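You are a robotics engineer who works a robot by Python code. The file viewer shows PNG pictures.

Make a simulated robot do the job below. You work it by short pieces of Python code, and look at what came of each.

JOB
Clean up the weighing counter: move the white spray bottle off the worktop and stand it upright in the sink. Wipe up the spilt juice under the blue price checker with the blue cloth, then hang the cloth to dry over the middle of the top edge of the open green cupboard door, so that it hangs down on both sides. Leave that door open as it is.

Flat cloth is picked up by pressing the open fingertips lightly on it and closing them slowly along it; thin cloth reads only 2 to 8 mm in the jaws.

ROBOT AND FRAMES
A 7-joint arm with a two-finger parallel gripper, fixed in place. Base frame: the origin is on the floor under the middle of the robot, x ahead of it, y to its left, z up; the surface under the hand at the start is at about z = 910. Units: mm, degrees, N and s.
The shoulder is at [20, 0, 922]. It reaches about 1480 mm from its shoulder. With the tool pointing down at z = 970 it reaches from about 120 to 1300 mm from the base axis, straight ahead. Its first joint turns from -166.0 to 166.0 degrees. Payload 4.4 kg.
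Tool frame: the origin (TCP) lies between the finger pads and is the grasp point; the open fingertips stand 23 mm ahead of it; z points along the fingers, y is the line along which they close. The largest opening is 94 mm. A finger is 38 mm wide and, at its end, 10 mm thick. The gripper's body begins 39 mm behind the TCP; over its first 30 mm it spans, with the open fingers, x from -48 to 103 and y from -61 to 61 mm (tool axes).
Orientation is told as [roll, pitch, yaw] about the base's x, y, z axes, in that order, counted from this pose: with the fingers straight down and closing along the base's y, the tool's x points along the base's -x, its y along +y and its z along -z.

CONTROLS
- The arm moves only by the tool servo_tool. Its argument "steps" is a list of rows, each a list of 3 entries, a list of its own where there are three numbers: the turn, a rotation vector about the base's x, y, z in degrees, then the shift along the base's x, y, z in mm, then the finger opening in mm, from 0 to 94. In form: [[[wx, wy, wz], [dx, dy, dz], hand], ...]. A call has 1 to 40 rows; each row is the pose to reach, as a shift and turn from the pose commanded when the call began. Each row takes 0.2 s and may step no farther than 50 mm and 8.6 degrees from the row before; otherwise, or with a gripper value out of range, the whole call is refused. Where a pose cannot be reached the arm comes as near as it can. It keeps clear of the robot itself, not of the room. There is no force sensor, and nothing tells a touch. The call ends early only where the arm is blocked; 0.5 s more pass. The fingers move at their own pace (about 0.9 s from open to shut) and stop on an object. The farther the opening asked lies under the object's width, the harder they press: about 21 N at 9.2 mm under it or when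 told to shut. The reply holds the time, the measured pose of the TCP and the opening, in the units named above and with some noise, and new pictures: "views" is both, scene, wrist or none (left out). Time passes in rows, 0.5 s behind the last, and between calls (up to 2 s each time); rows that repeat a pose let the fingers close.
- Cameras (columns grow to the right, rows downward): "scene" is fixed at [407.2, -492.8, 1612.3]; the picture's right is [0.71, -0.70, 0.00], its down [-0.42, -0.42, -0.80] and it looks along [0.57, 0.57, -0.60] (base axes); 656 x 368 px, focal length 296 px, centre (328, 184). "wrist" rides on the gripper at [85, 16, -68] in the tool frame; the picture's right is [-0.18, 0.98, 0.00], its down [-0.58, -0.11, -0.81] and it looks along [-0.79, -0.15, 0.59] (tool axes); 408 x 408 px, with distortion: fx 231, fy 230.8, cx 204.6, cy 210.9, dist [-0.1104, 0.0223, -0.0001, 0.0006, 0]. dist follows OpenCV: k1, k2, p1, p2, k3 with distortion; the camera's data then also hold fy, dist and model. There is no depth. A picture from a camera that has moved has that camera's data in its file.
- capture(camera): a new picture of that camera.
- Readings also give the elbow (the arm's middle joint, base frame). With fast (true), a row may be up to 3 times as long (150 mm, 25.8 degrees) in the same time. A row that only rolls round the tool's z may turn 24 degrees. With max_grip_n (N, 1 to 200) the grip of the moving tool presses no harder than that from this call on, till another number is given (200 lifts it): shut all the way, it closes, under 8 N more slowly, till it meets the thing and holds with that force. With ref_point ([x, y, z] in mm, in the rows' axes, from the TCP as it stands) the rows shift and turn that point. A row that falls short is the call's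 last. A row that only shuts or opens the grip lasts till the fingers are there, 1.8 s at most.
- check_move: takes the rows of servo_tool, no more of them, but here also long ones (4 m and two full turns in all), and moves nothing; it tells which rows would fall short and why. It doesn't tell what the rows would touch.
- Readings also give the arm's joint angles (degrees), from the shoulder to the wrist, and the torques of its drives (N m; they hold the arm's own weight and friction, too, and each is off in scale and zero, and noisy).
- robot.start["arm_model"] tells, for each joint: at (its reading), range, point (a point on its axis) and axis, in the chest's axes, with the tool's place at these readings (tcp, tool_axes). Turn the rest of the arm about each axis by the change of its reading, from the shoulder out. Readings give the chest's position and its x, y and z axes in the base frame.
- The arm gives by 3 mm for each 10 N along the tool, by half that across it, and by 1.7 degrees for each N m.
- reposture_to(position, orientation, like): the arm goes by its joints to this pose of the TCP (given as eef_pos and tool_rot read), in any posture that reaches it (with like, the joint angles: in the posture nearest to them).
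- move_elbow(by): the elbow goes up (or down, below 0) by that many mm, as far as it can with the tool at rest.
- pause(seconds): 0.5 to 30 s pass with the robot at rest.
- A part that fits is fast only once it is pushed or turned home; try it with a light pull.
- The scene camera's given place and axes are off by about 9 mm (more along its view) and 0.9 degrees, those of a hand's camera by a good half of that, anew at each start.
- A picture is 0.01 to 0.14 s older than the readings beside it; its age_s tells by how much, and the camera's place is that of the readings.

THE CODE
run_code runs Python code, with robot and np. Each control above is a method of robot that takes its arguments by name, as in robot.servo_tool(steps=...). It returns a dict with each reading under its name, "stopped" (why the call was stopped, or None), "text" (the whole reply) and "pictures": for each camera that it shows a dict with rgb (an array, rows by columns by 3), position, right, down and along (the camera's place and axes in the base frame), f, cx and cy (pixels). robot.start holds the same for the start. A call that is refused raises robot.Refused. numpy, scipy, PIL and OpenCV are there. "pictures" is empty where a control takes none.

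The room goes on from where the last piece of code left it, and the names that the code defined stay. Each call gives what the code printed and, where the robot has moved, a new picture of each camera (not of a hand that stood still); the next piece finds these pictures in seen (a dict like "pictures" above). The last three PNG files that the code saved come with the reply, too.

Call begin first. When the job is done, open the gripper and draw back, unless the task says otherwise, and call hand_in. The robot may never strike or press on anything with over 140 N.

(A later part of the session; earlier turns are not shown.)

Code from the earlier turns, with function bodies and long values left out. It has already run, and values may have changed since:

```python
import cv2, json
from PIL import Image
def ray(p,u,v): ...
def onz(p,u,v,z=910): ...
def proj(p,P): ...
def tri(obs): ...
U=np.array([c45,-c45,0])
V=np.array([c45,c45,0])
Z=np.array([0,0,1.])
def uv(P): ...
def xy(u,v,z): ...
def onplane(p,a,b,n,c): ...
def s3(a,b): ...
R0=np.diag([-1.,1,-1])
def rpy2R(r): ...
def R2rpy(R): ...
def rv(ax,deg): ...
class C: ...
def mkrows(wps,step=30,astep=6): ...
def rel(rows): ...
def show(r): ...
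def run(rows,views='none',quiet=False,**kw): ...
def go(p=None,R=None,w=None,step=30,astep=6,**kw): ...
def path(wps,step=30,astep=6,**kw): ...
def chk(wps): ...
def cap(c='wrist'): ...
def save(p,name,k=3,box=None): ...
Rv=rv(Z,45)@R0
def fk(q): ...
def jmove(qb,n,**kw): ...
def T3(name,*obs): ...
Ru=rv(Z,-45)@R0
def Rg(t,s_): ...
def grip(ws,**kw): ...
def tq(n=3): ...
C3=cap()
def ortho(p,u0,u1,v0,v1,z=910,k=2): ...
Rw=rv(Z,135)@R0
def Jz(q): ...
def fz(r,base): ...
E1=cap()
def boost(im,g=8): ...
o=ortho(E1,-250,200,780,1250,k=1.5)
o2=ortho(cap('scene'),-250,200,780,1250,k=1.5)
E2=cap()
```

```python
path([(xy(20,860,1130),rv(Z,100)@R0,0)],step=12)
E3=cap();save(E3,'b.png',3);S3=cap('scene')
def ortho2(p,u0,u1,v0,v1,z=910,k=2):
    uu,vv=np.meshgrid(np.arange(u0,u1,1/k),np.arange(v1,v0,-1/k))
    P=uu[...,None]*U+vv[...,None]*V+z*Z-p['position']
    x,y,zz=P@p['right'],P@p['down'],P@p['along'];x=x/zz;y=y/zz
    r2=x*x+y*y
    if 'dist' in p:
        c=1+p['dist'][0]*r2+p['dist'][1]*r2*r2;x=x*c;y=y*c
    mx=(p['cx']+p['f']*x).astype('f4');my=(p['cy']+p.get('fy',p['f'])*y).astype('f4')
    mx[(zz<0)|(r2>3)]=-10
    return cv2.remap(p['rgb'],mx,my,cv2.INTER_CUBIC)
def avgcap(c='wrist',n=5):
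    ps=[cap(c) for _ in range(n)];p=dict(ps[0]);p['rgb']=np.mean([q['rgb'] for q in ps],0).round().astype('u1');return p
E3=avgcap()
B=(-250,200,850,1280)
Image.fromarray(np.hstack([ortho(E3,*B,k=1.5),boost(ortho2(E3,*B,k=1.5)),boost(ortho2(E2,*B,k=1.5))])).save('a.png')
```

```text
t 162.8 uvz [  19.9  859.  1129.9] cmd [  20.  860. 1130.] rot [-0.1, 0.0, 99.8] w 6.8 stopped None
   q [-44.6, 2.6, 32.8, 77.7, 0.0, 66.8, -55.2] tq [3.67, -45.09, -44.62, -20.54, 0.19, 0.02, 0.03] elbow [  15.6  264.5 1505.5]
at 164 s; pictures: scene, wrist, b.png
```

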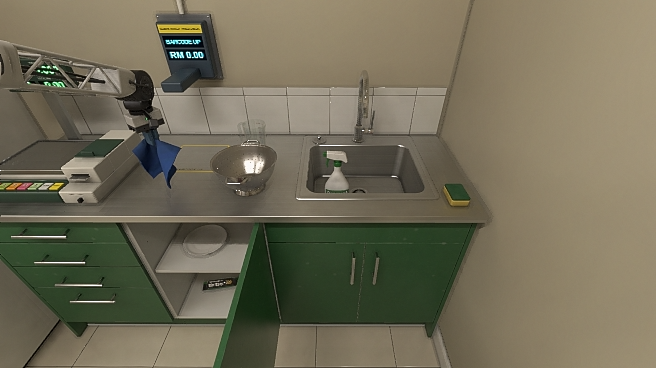

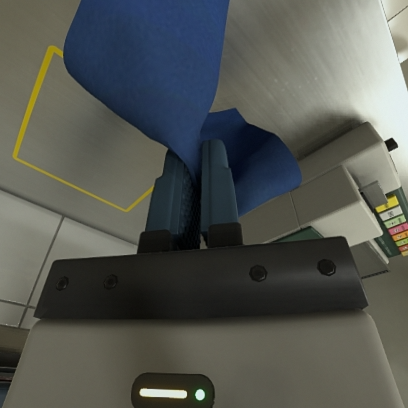

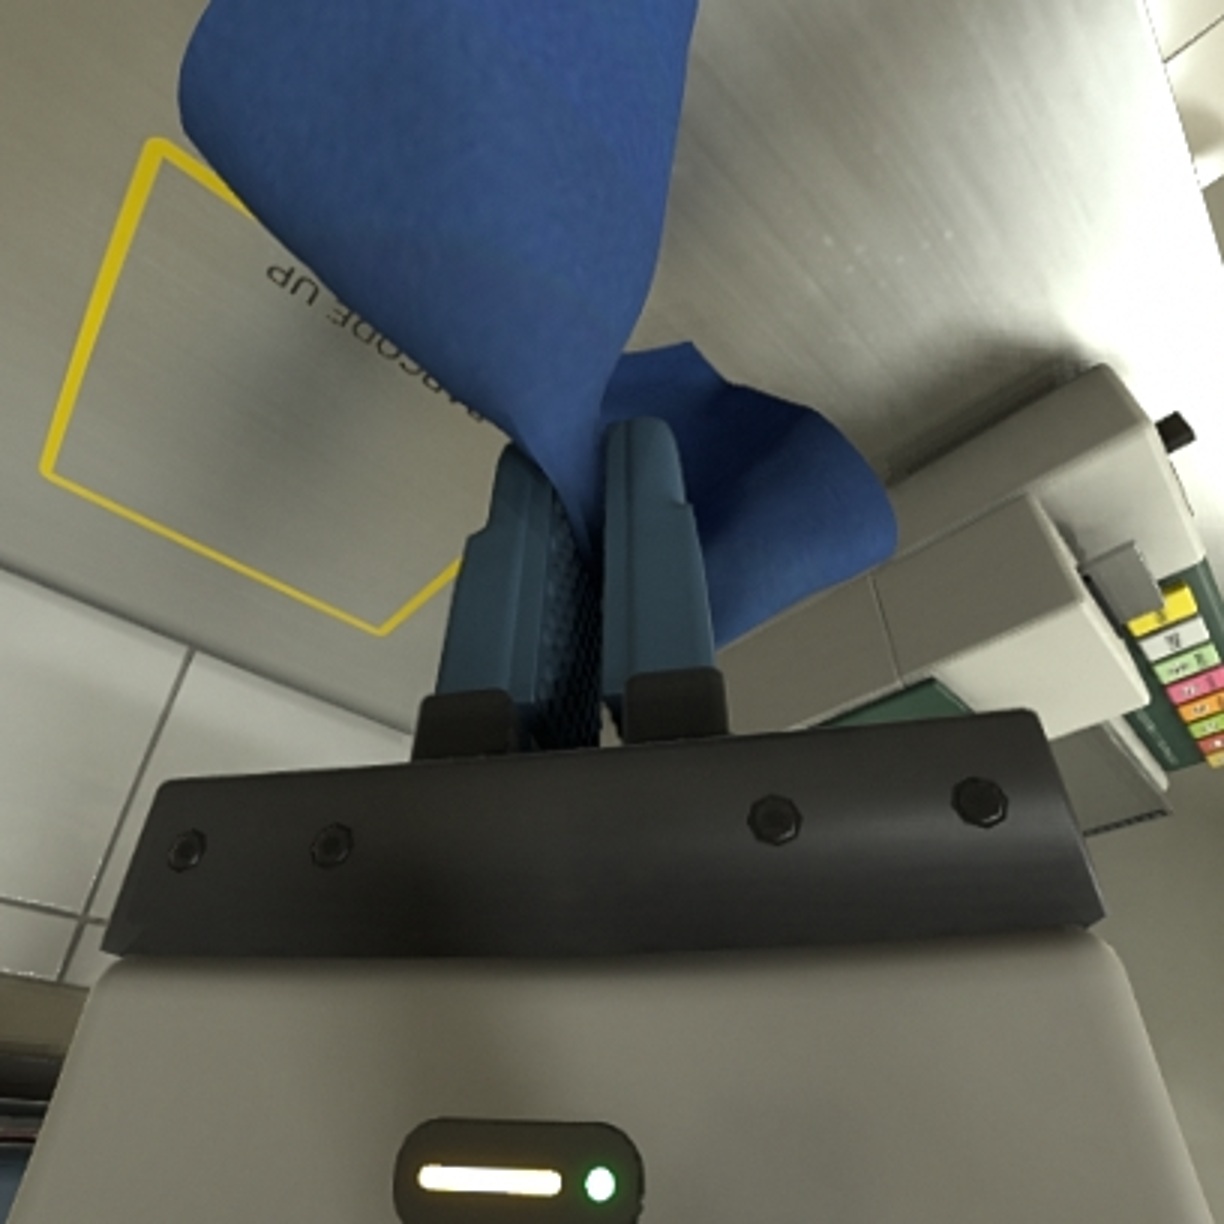

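View /workdir/runs/start0/a.png

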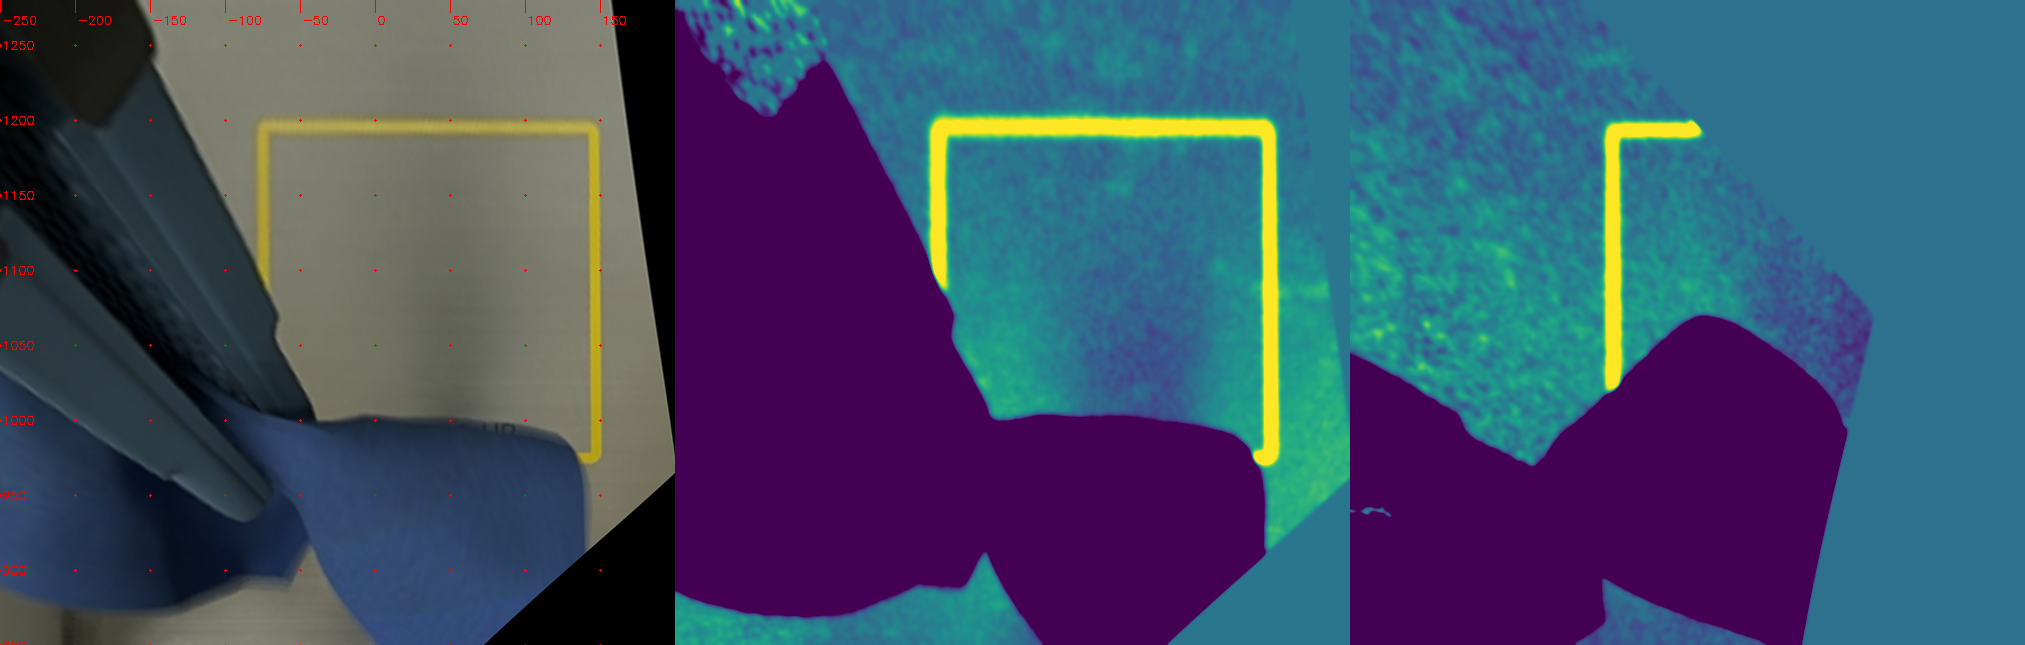

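```python
path([(xy(30,810,1125),Rw,0),(xy(30,812,1085),Rw,0),(xy(30,850,1030),Rw,0)],step=12,quiet=True)
save(cap('scene'),'a.png',7,(90,100,240,225))
path([(xy(30,900,975),Rw,0),(xy(30,935,945),Rw,0)],step=10)
save(cap('scene'),'c.png',7,(90,100,240,225));save(cap(),'b.png',2)
```

```text
t 173.2 uvz [ 30.1 934.2 944.8] cmd [ 30. 935. 945.] rot [-0.1, -0.1, 134.8] w 6.9 stopped None
   q [-44.0, 14.2, 36.2, 73.5, 0.1, 56.1, -90.9] tq [3.2, -56.32, -48.21, -19.48, 0.31, -0.34, 0.47] elbow [  21.2  387.6 1426.2]
at 173 s; pictures: scene, wrist, a.png, c.png, b.png
```

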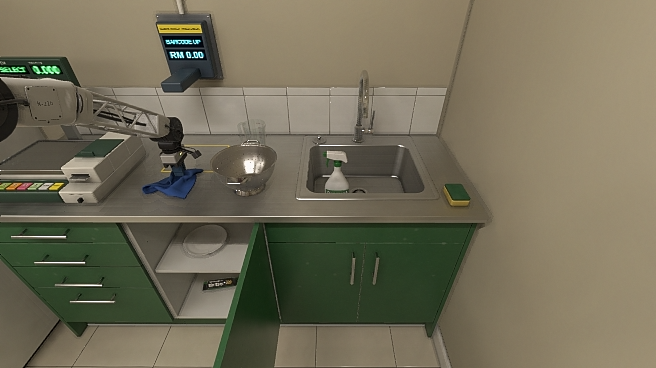

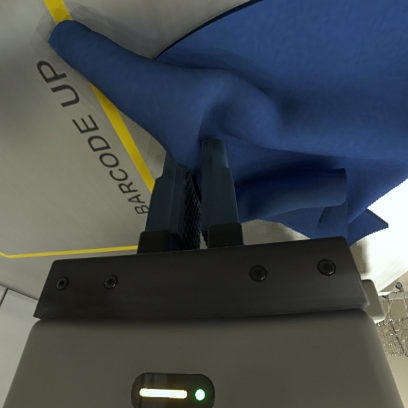

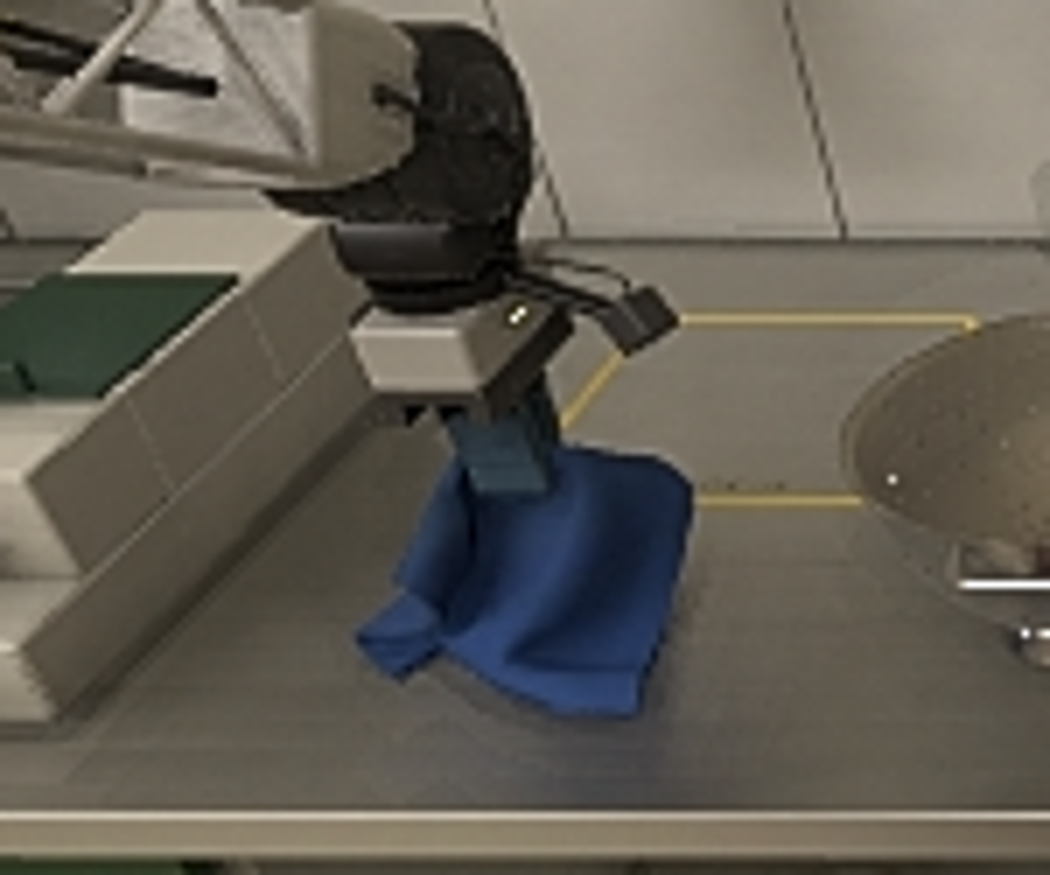

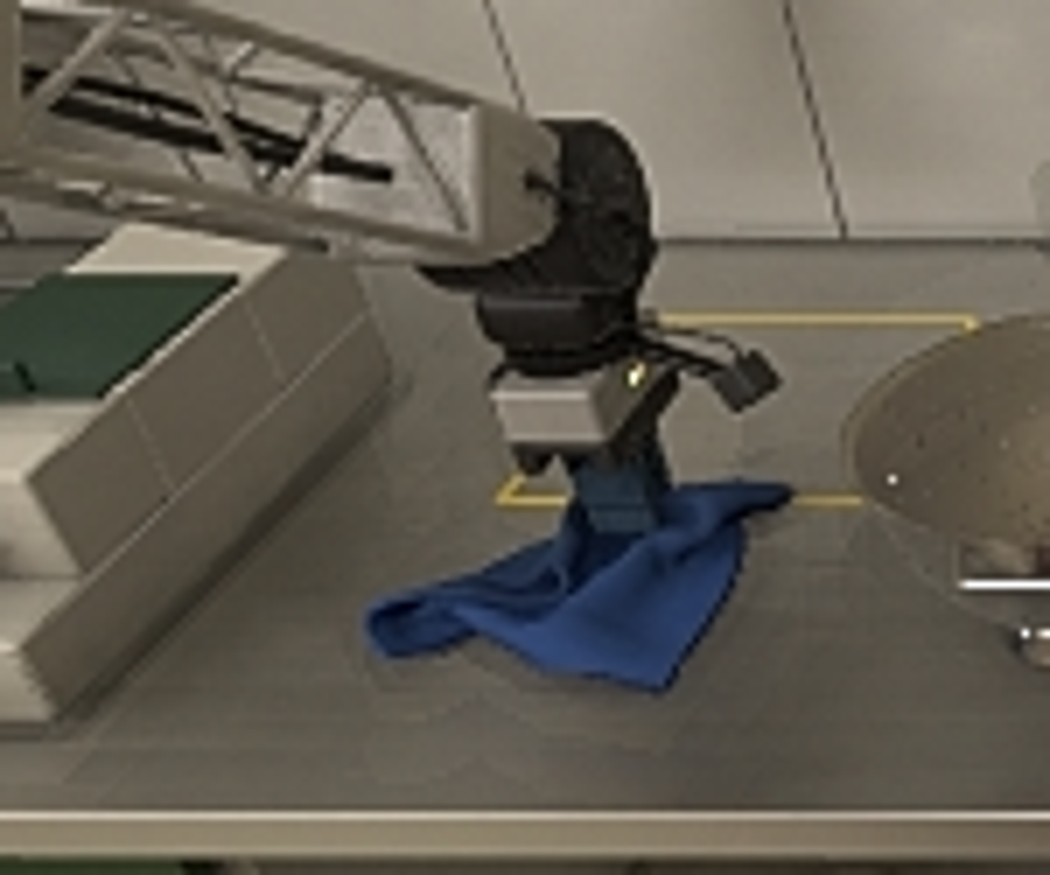

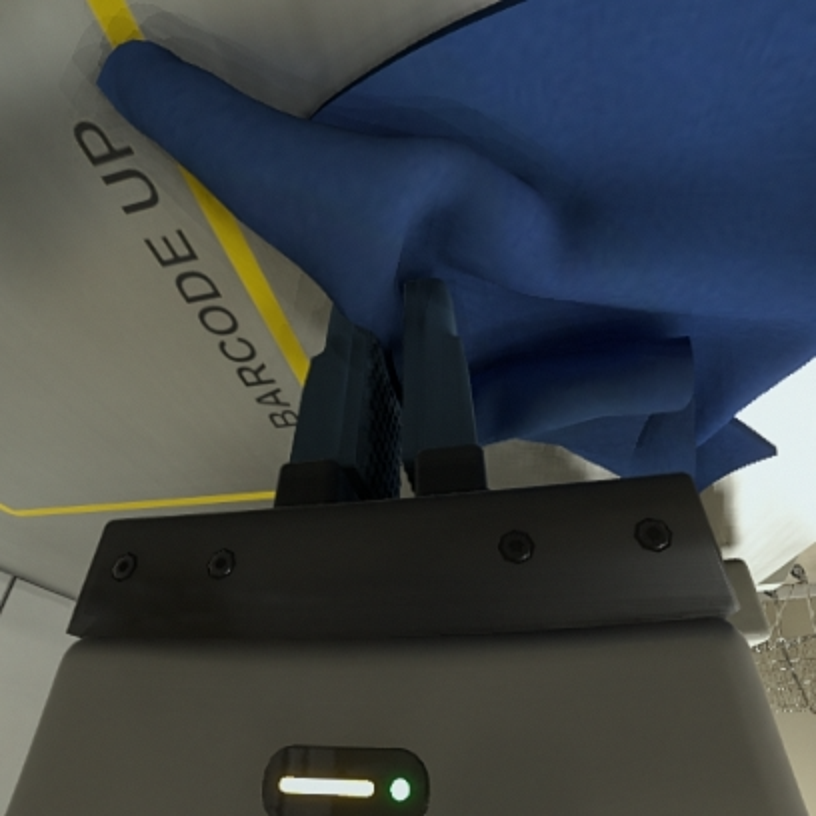

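```python
grip([10,20,35,50,60])
path([(xy(30,935,1000),Rw,60),(xy(10,940,1070),Rv,94),(xy(-10,960,1070),rv(U,12)@Rv,94)],step=15)
C3b=avgcap();save(C3b,'b.png',3)
B=(-250,200,900,1280)
Image.fromarray(np.hstack([ortho(C3b,*B,k=1.5),boost(ortho2(C3b,*B,k=1.5)),boost(ortho2(C3,*B,k=1.5))])).save('o.png')
path([(xy(10,840,1160),rv(U,-12)@Rv,94)],step=15)
F1=cap();save(F1,'a.png',3);save(cap('scene'),'c.png',7,(90,100,240,225))
```

```text
t 174.6 uvz [ 30.1 934.1 944.8] cmd [ 30. 935. 945.] rot [-0.1, -0.1, 134.8] w 60.2 stopped None
   q [-44.0, 14.1, 36.2, 73.5, 0.1, 56.1, -90.9] tq [3.88, -56.02, -47.24, -20.62, 0.22, 0.15, 0.16] elbow [  21.2  387.6 1426.2]
t 179.4 uvz [  -9.3  958.7 1070.2] cmd [ -10.  960. 1070.] rot [-0.1, -12.1, 44.7] w 94.0 stopped None
   q [-46.5, 9.9, 32.9, 72.9, -0.6, 52.1, 2.1] tq [5.84, -53.33, -48.16, -21.71, 0.47, -0.18, 0.0] elbow [   2.7  338.4 1471.6]
t 182.1 uvz [  10.9  838.2 1159.7] cmd [  10.  840. 1160.] rot [-0.1, 11.7, 44.8] w 94.0 stopped None
   q [-45.3, 5.4, 28.4, 77.4, -0.1, 80.4, 0.4] tq [4.32, -46.83, -48.01, -23.39, 0.29, 0.42, 0.24] elbow [  14.5  275.4 1513.4]
at 182 s; pictures: scene, wrist, b.png, a.png, c.png
```

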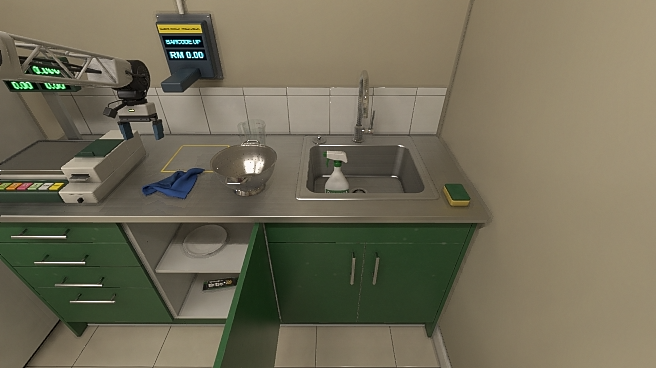

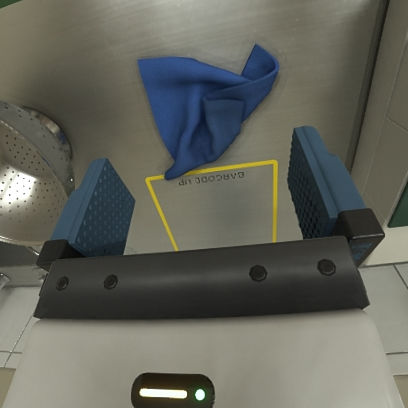

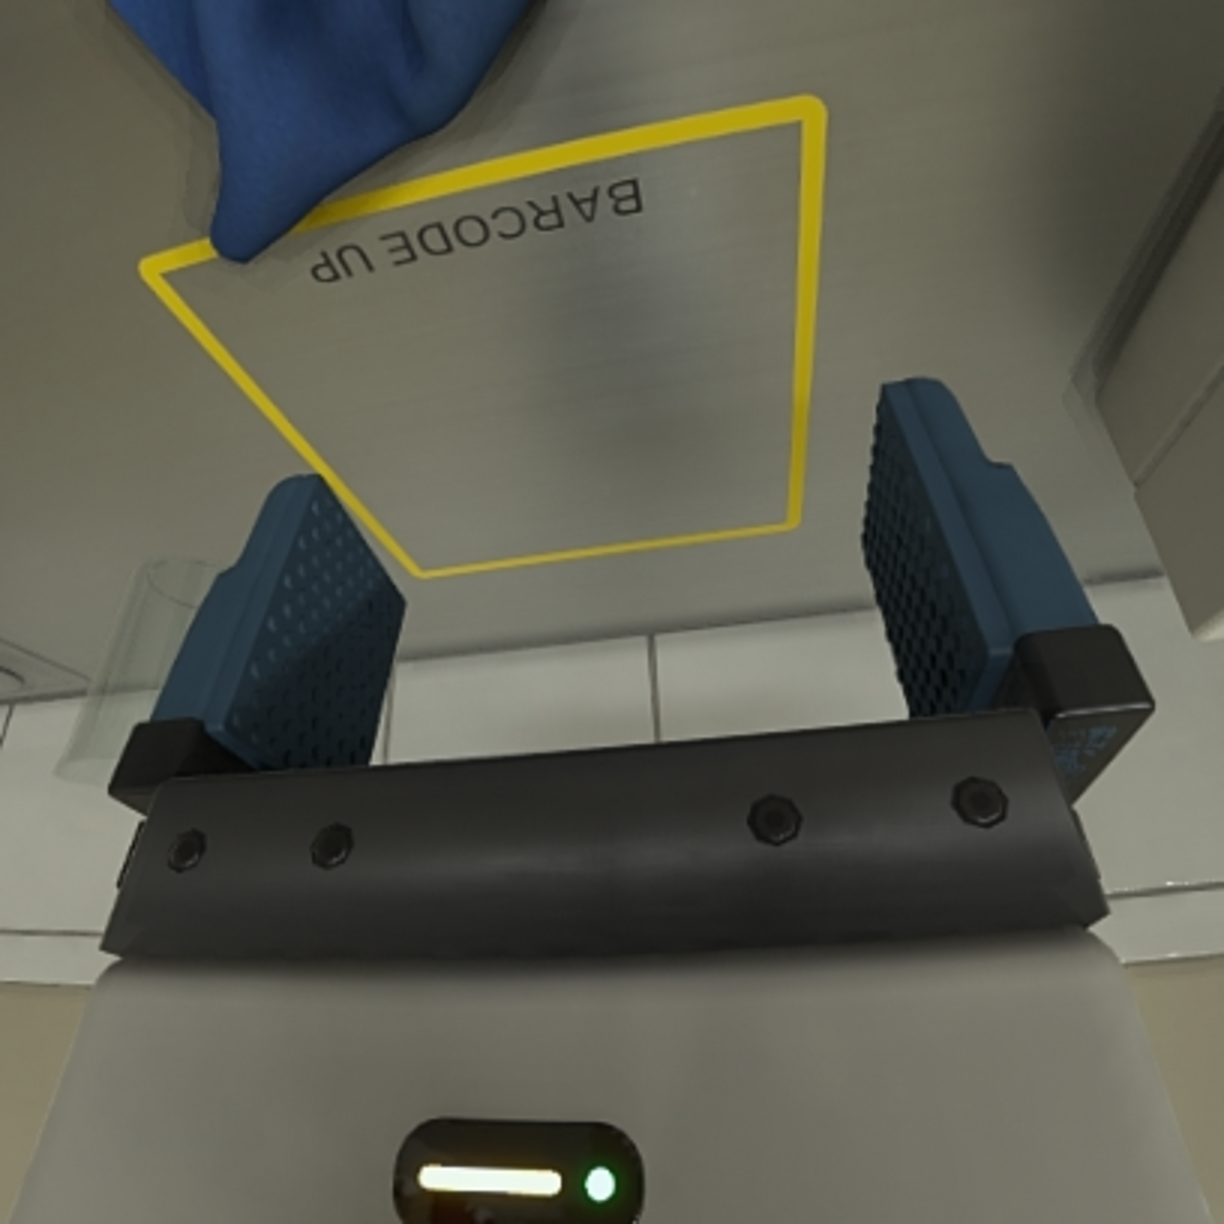

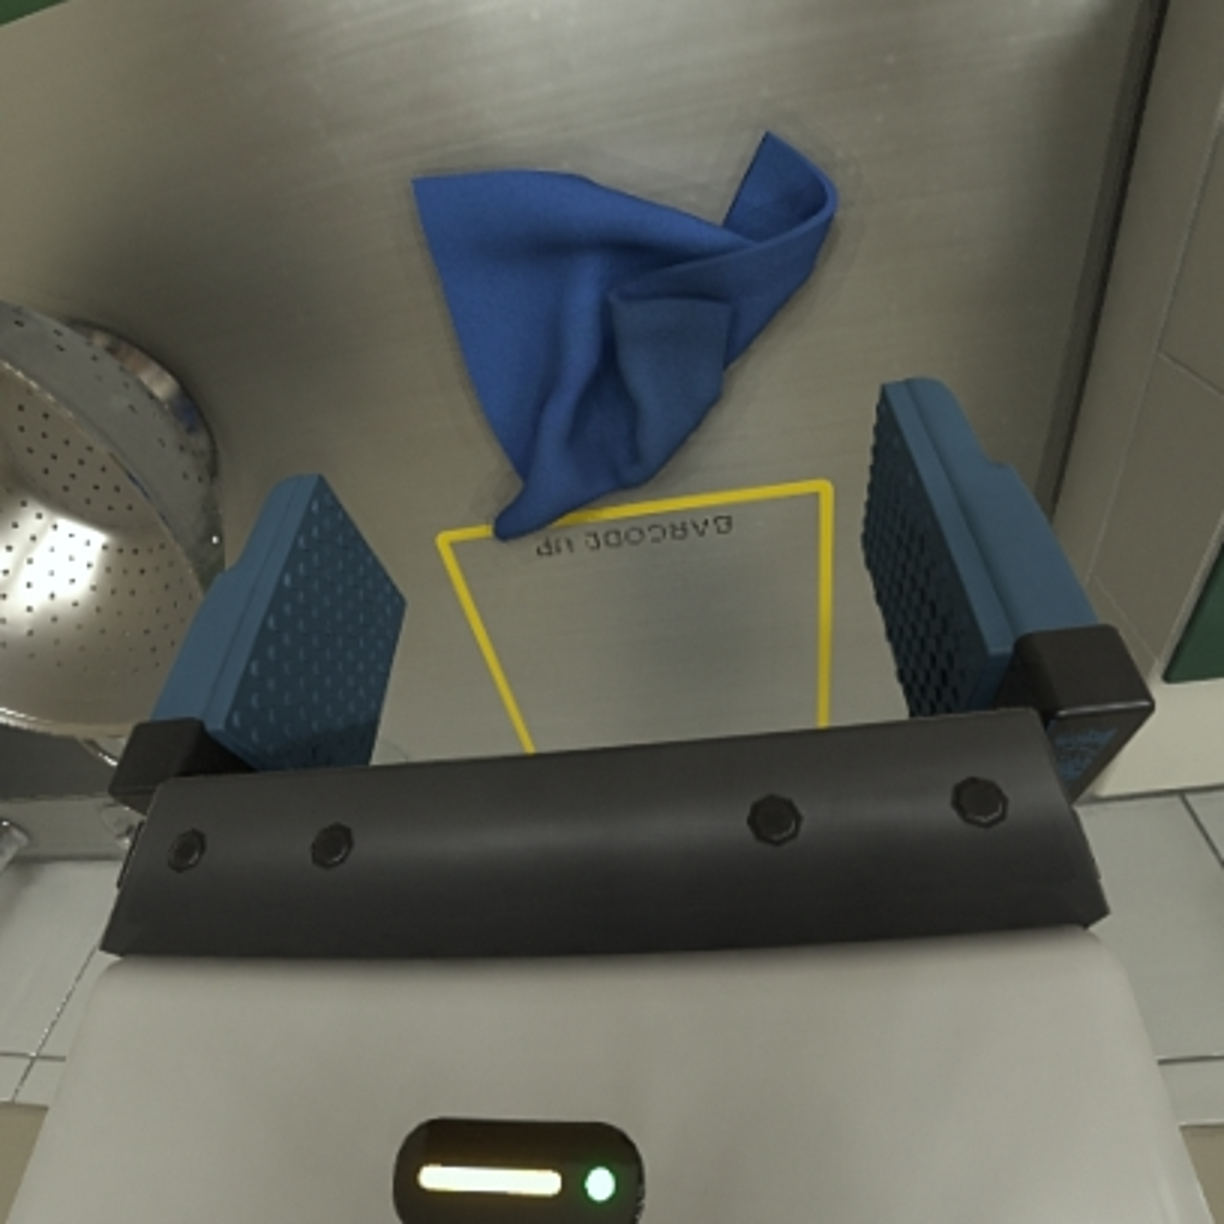

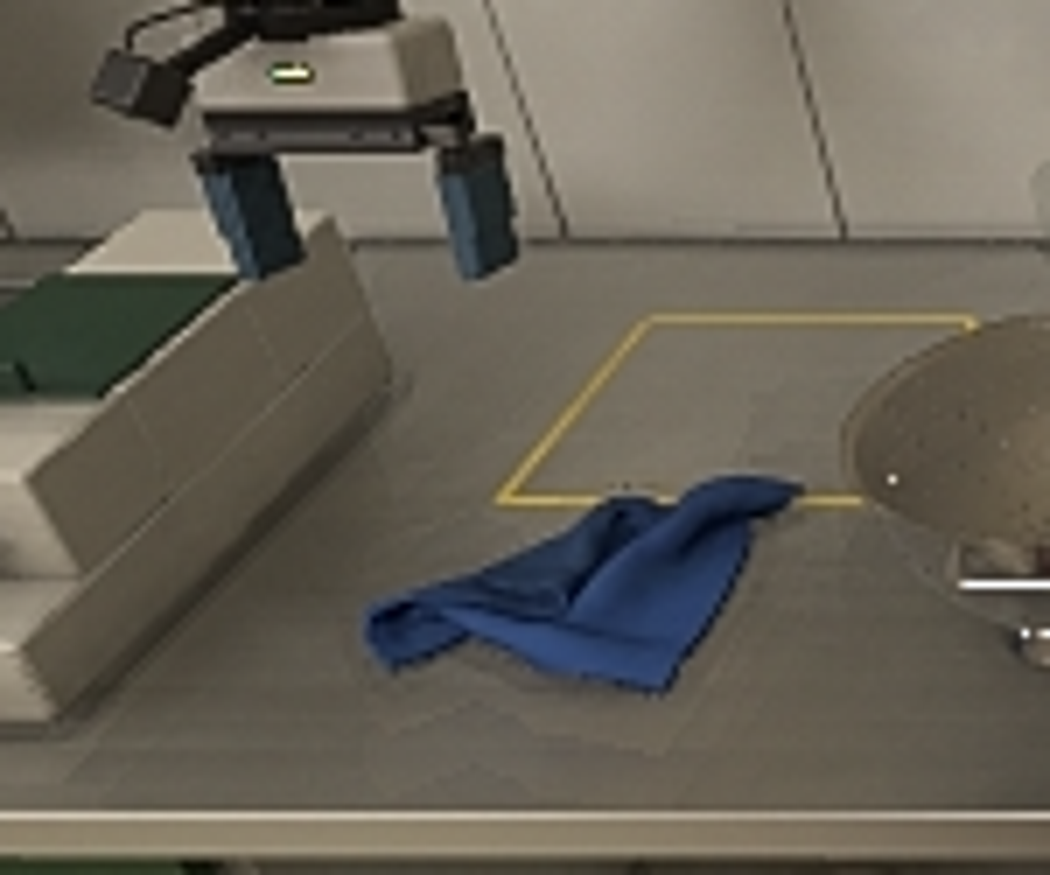

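View /workdir/runs/start0/o.png

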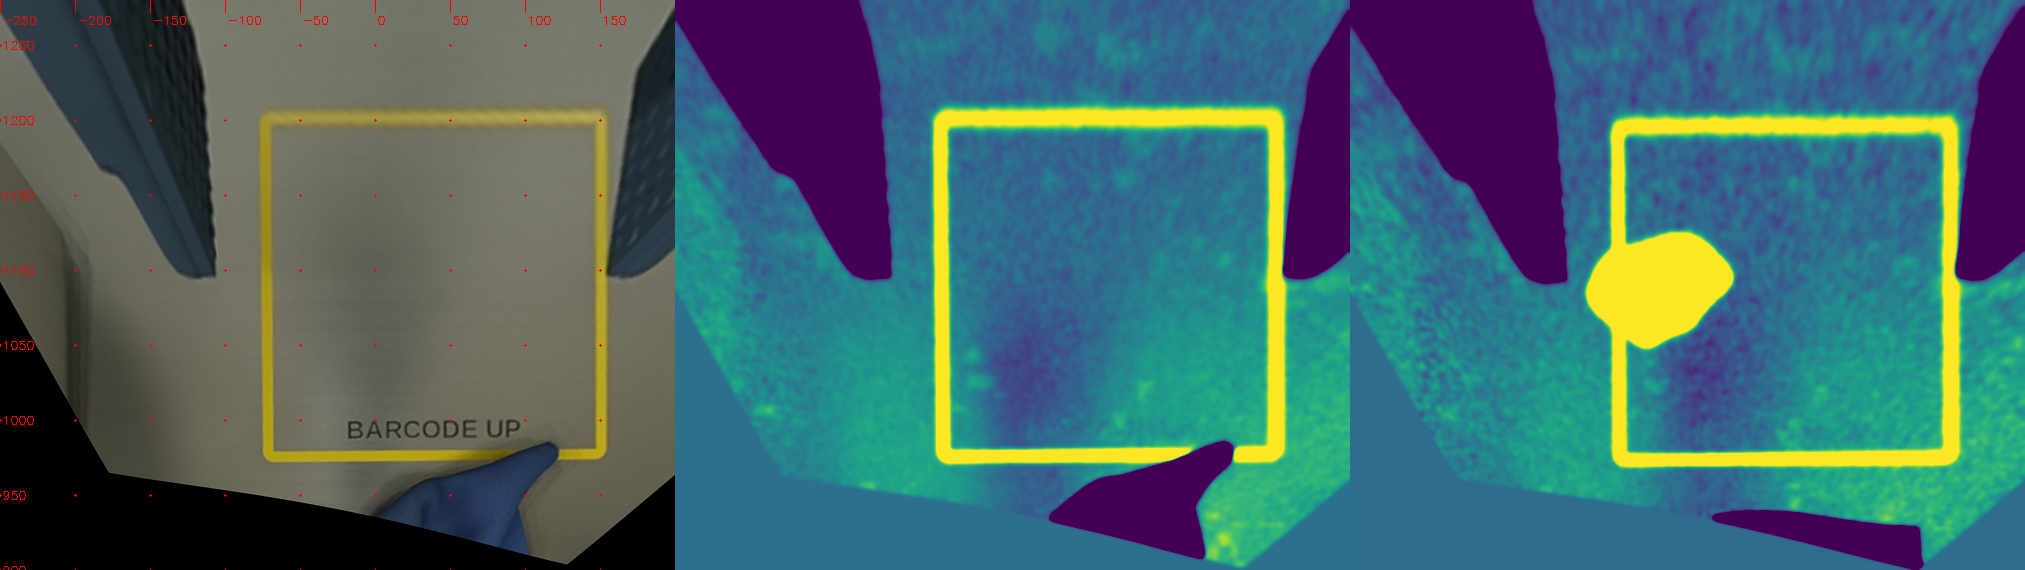

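```python
F1=avgcap()
Image.fromarray(ortho(F1,-130,170,730,1030,z=918,k=3.5)).save('o.png')
path([(xy(60,880,1090),rv(Z,75)@rv(U,-8)@Rv,94)],step=15)
F2=avgcap();save(F2,'a.png',3)
```

```text
t 185.1 uvz [  60.6  878.6 1088.5] cmd [  60.  880. 1090.] rot [0.1, 8.1, 120.0] w 94.0 stopped None
   q [-43.5, 6.6, 32.2, 77.0, -8.6, 66.5, -72.8] tq [4.64, -47.26, -46.91, -23.22, -0.14, 0.21, 0.38] elbow [  20.1  301.5 1496.2]
at 185 s; pictures: scene, wrist, o.png, a.png
```

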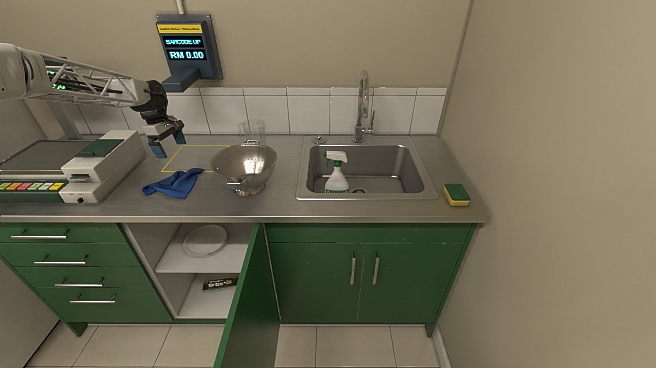

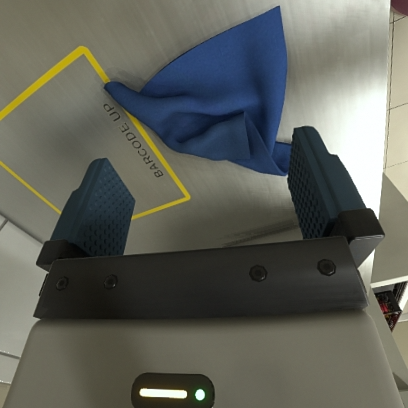

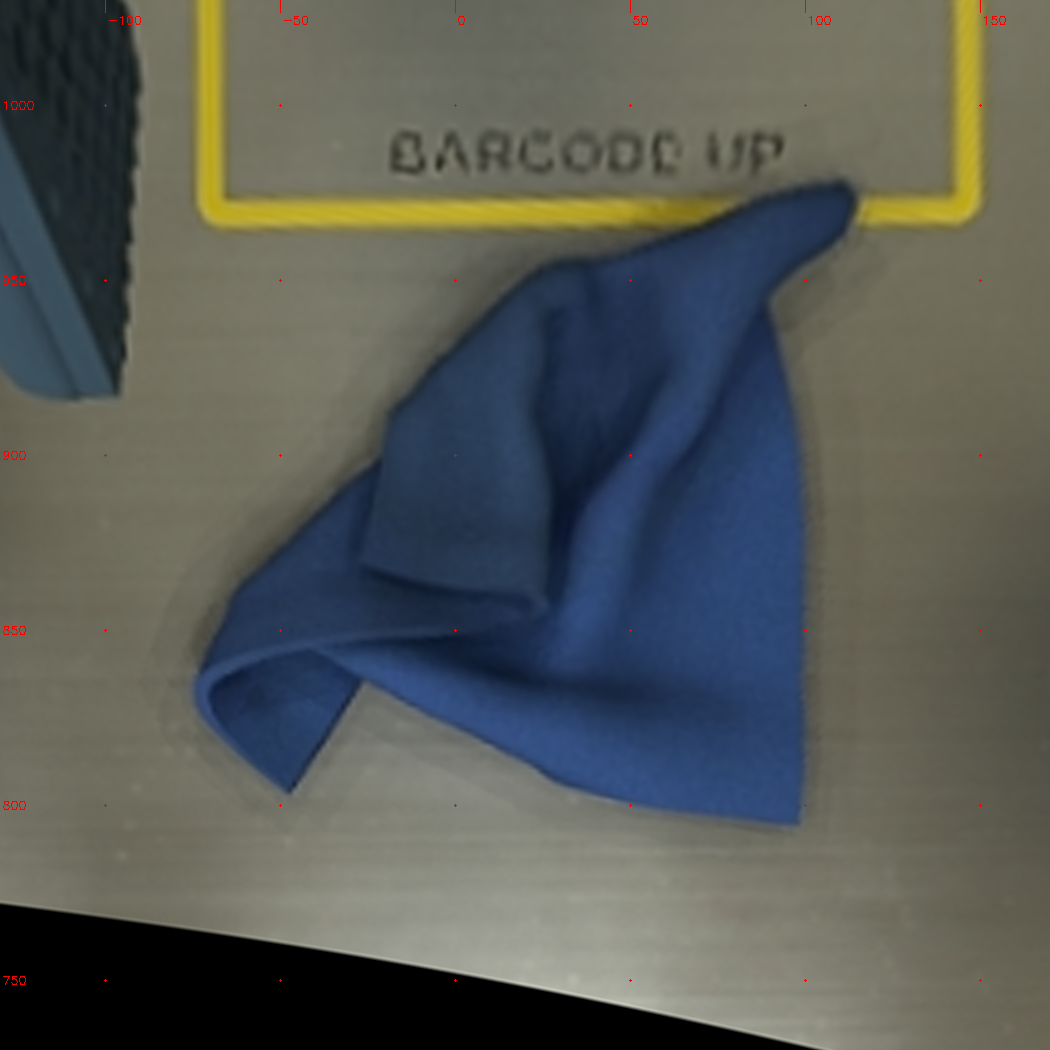

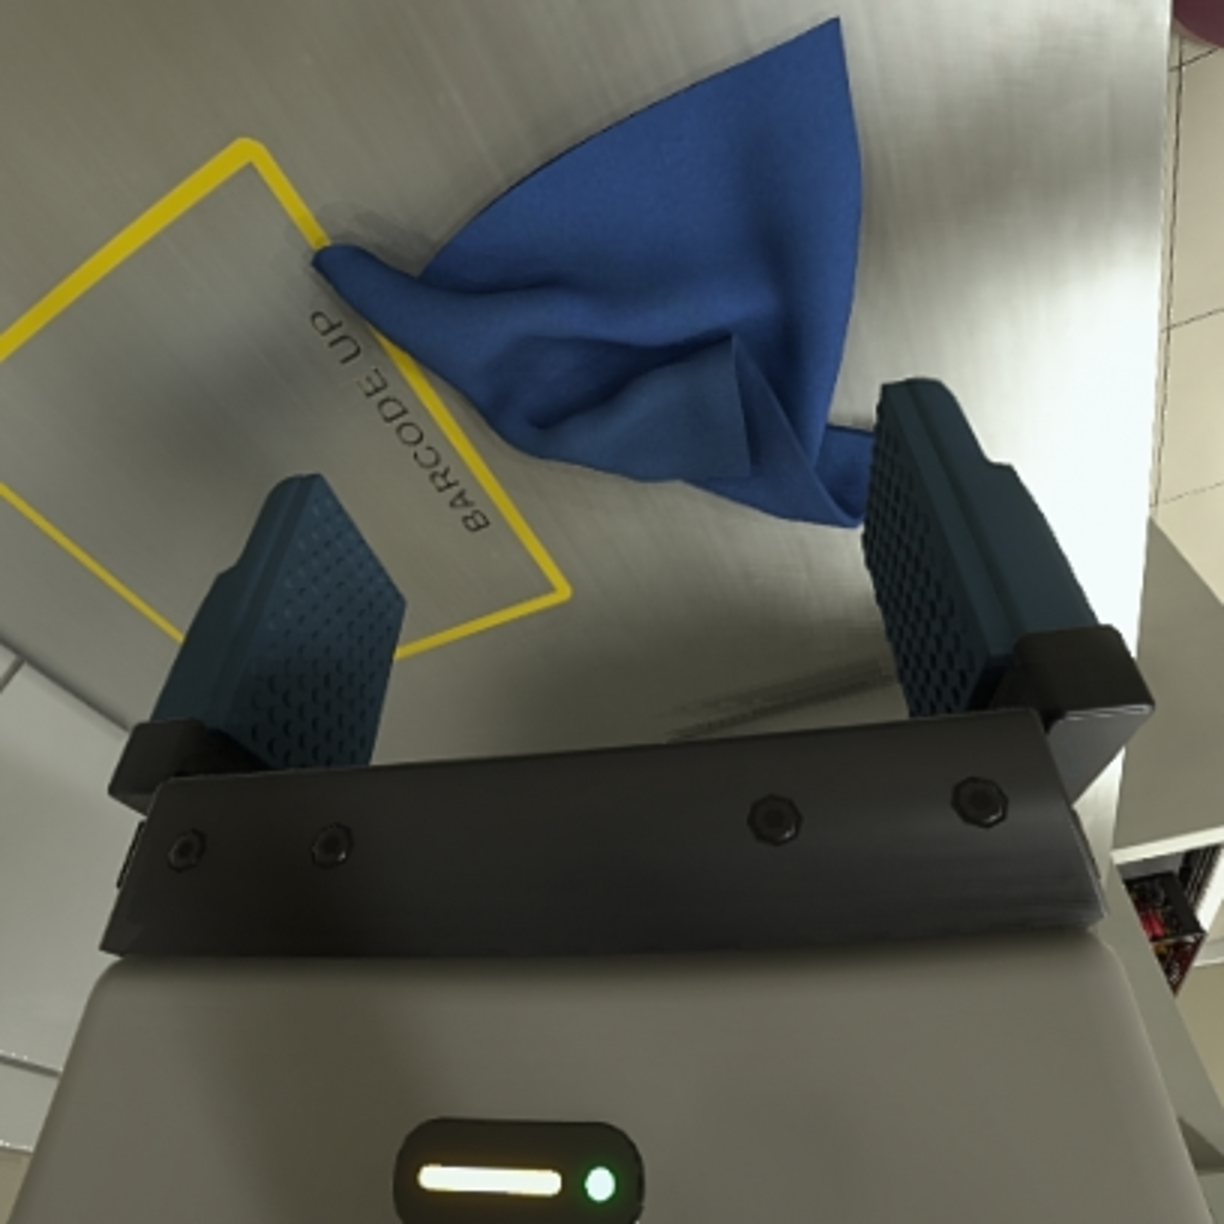

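View /workdir/runs/start0/o.png

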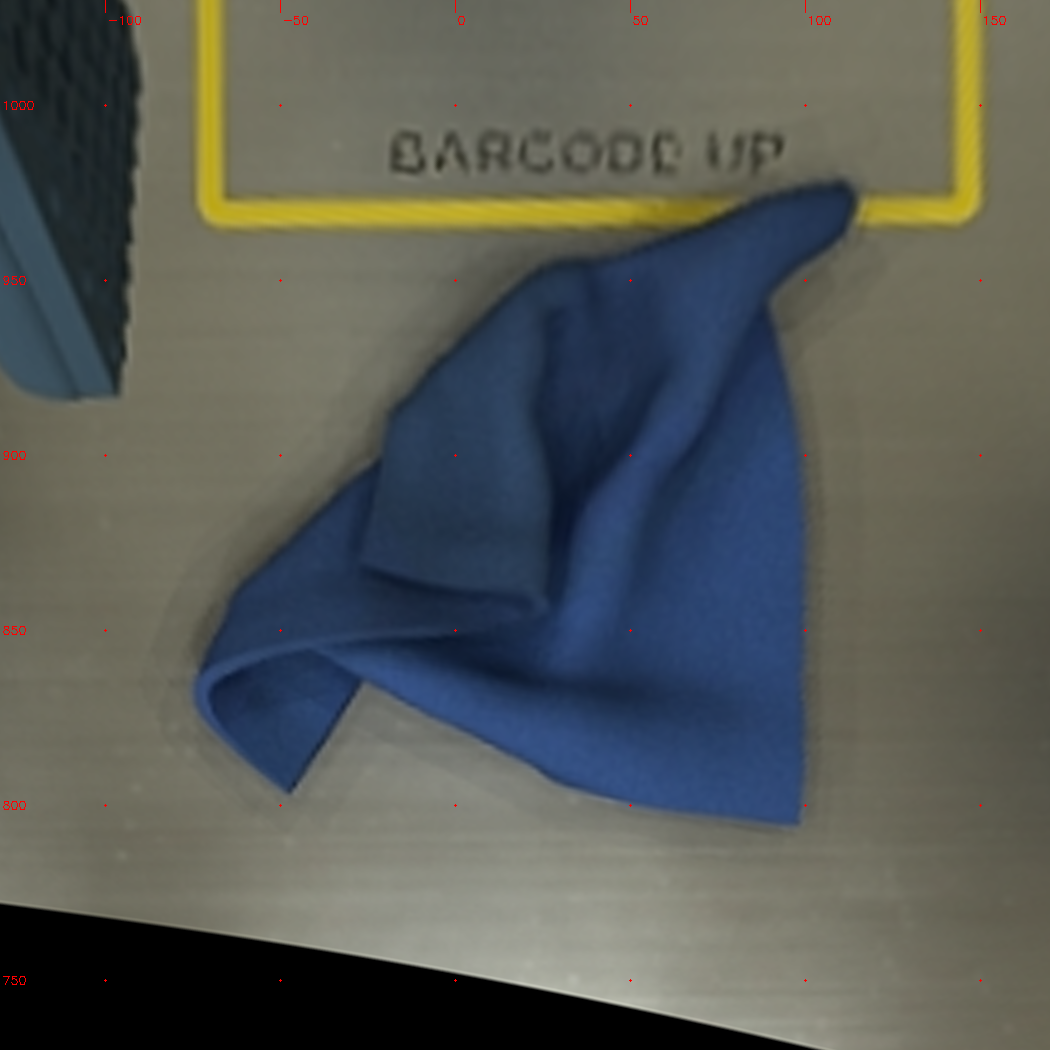

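```python
T3('BL corner',(F1,732,305),(F2,749,476))
T3('fold corner',(F1,612,294),(F2,733,335))
T3('FR',(F1,413,179),(F2,838,17))
T3('horn',(F1,503,538),(F2,314,258))
T3('notch',(F1,724,372),(F2,680,481))
T3('crease end',(F1,622,470),(F2,535,428))
path([(xy(-20,900,1080),rv(Z,-75)@rv(U,-8)@Rv,94)],step=15,astep=8)
F3=avgcap();save(F3,'a.png',3)
```

```text
BL corner [-27.3 866.  934.2] [1.4, 1.4]
fold corner [ 23.9 854.7 923.7] [0.2, 0.2]
FR [ 98.2 795.  914.7] [0.5, 0.5]
horn [110.5 976.8 917.4] [0.1, 0.1]
notch [-20.7 894.  932.1] [0.6, 0.6]
crease end [ 31.7 928.3 948.4] [0.0, 0.0]
t 189.3 uvz [ -19.2  898.  1080. ] cmd [ -20.  900. 1080.] rot [-0.3, 7.8, -30.1] w 94.0 stopped None
   q [-45.7, 9.1, 30.9, 75.9, 8.1, 66.5, 72.3] tq [5.73, -50.05, -47.74, -20.33, 0.33, -0.04, -0.19] elbow [   5.6  321.8 1484.8]
at 189 s; pictures: scene, wrist, a.png
```

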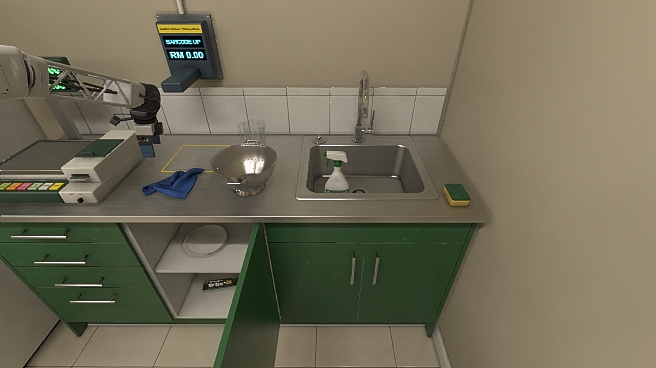

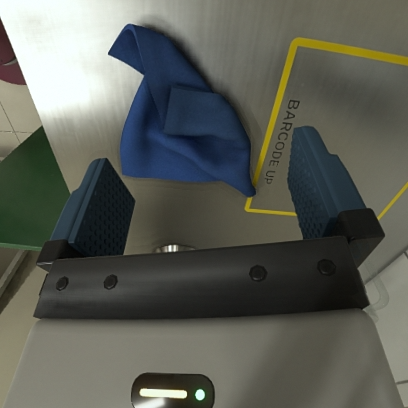

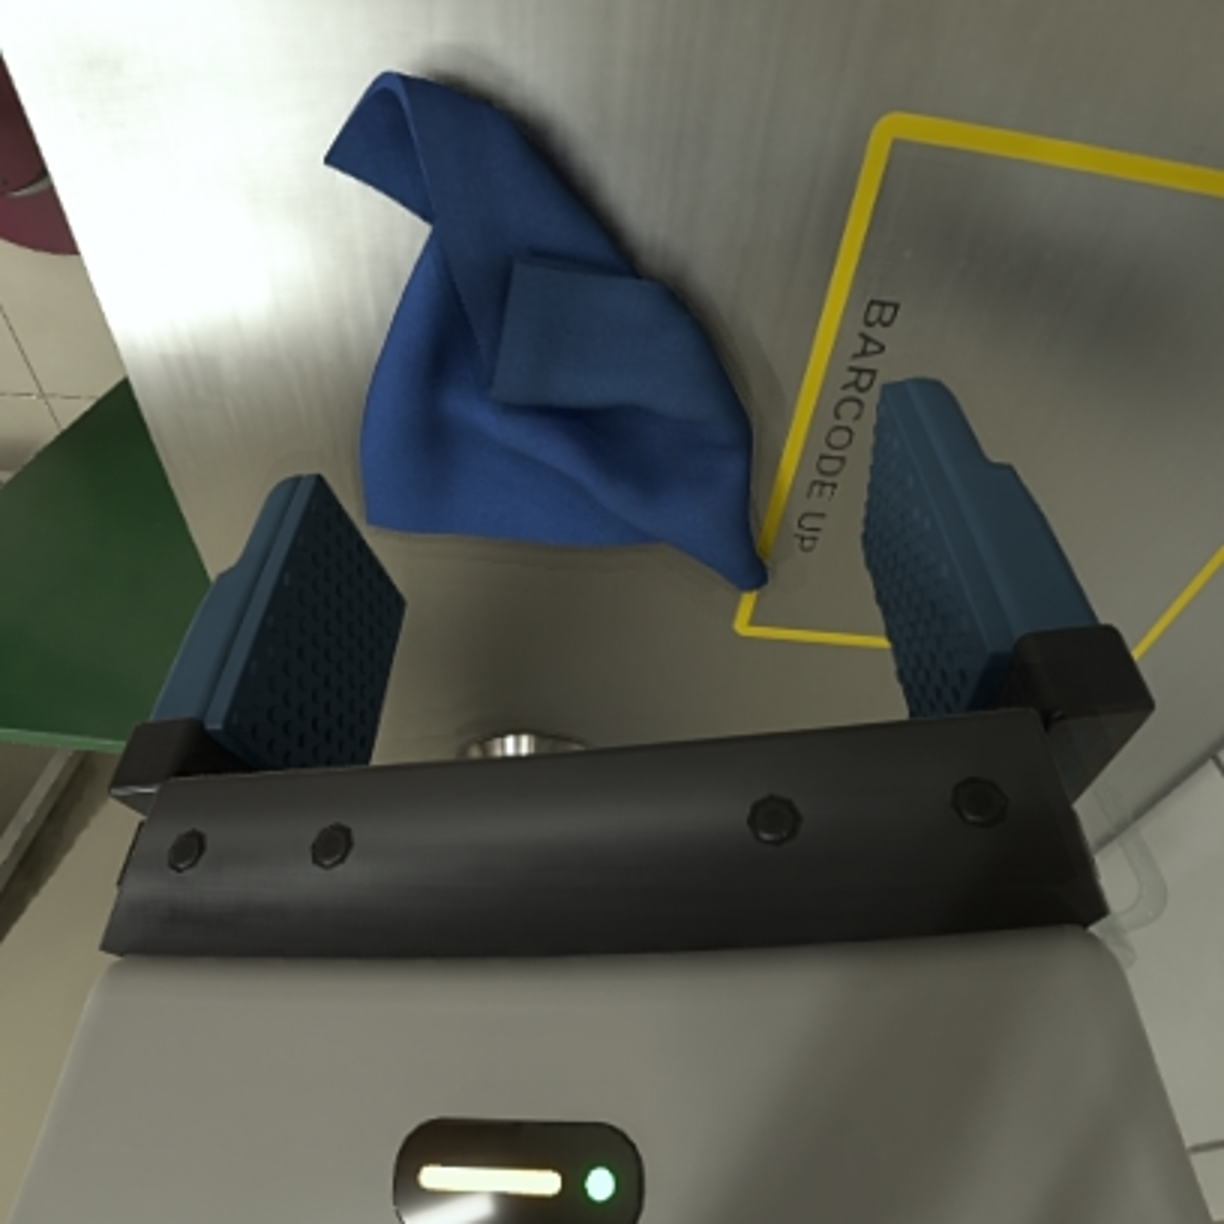

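```python
def touch(u,v,z0,zmin,fmax=3.5,dz=1.2):
    ts=[]
    for z in (z0+6,z0+3,z0):
        r=go(xy(u,v,z),step=12,quiet=True);ts.append(r['joint torques'])
    b=np.mean(ts,0);z=z0
    while z>zmin:
        z-=dz;r=go(xy(u,v,z),quiet=True);f=fz(r,b);zm=r['eef_pos'][2]
        print(round(z,1),zm,round(f,1),end=' | ')
        if f>fmax and zm-z>1.2: break
    print();return z
path([(xy(84,868,1020),Ru,50),(xy(84,868,960),Ru,50)],step=15,quiet=True)
z=touch(84,868,942,934,3)
go(xy(122,868,z),step=5)
go(xy(110,868,1000),step=15,quiet=True)
path([(xy(40,860,1110),rv(V,12)@Ru,94)],step=15)
G1=avgcap();save(G1,'a.png',3)
Image.fromarray(ortho(G1,-100,200,730,1030,z=916,k=3.5)).save('o.png')
```

```text
940.8 940.6 -1.5 | 939.6 939.0 -0.9 | 938.4 938.0 0.1 | 937.2 937.4 2.9 | 936.0 937.1 3.7 | 934.8 936.9 7.0 | 
t 198.3 uvz [122.  866.1 936.1] cmd [122.  868.  934.8] rot [0.0, 0.0, -45.2] w 50.5 stopped None
   q [-37.8, 8.7, 38.3, 80.1, -0.1, 52.9, 83.0] tq [5.62, -46.46, -44.17, -16.82, 0.02, -0.14, 0.25] elbow [  55.4  342.2 1451.2]
t 201.8 uvz [  39.9  857.7 1109.1] cmd [  40.  860. 1110.] rot [0.2, 11.5, -45.0] w 94.0 stopped None
   q [-40.8, 3.9, 32.0, 79.3, 12.7, 66.0, 80.6] tq [4.77, -45.35, -46.04, -22.16, 0.57, 0.09, 0.36] elbow [  29.9  277.8 1505.8]
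at 202 s; pictures: scene, wrist, a.png, o.png
```

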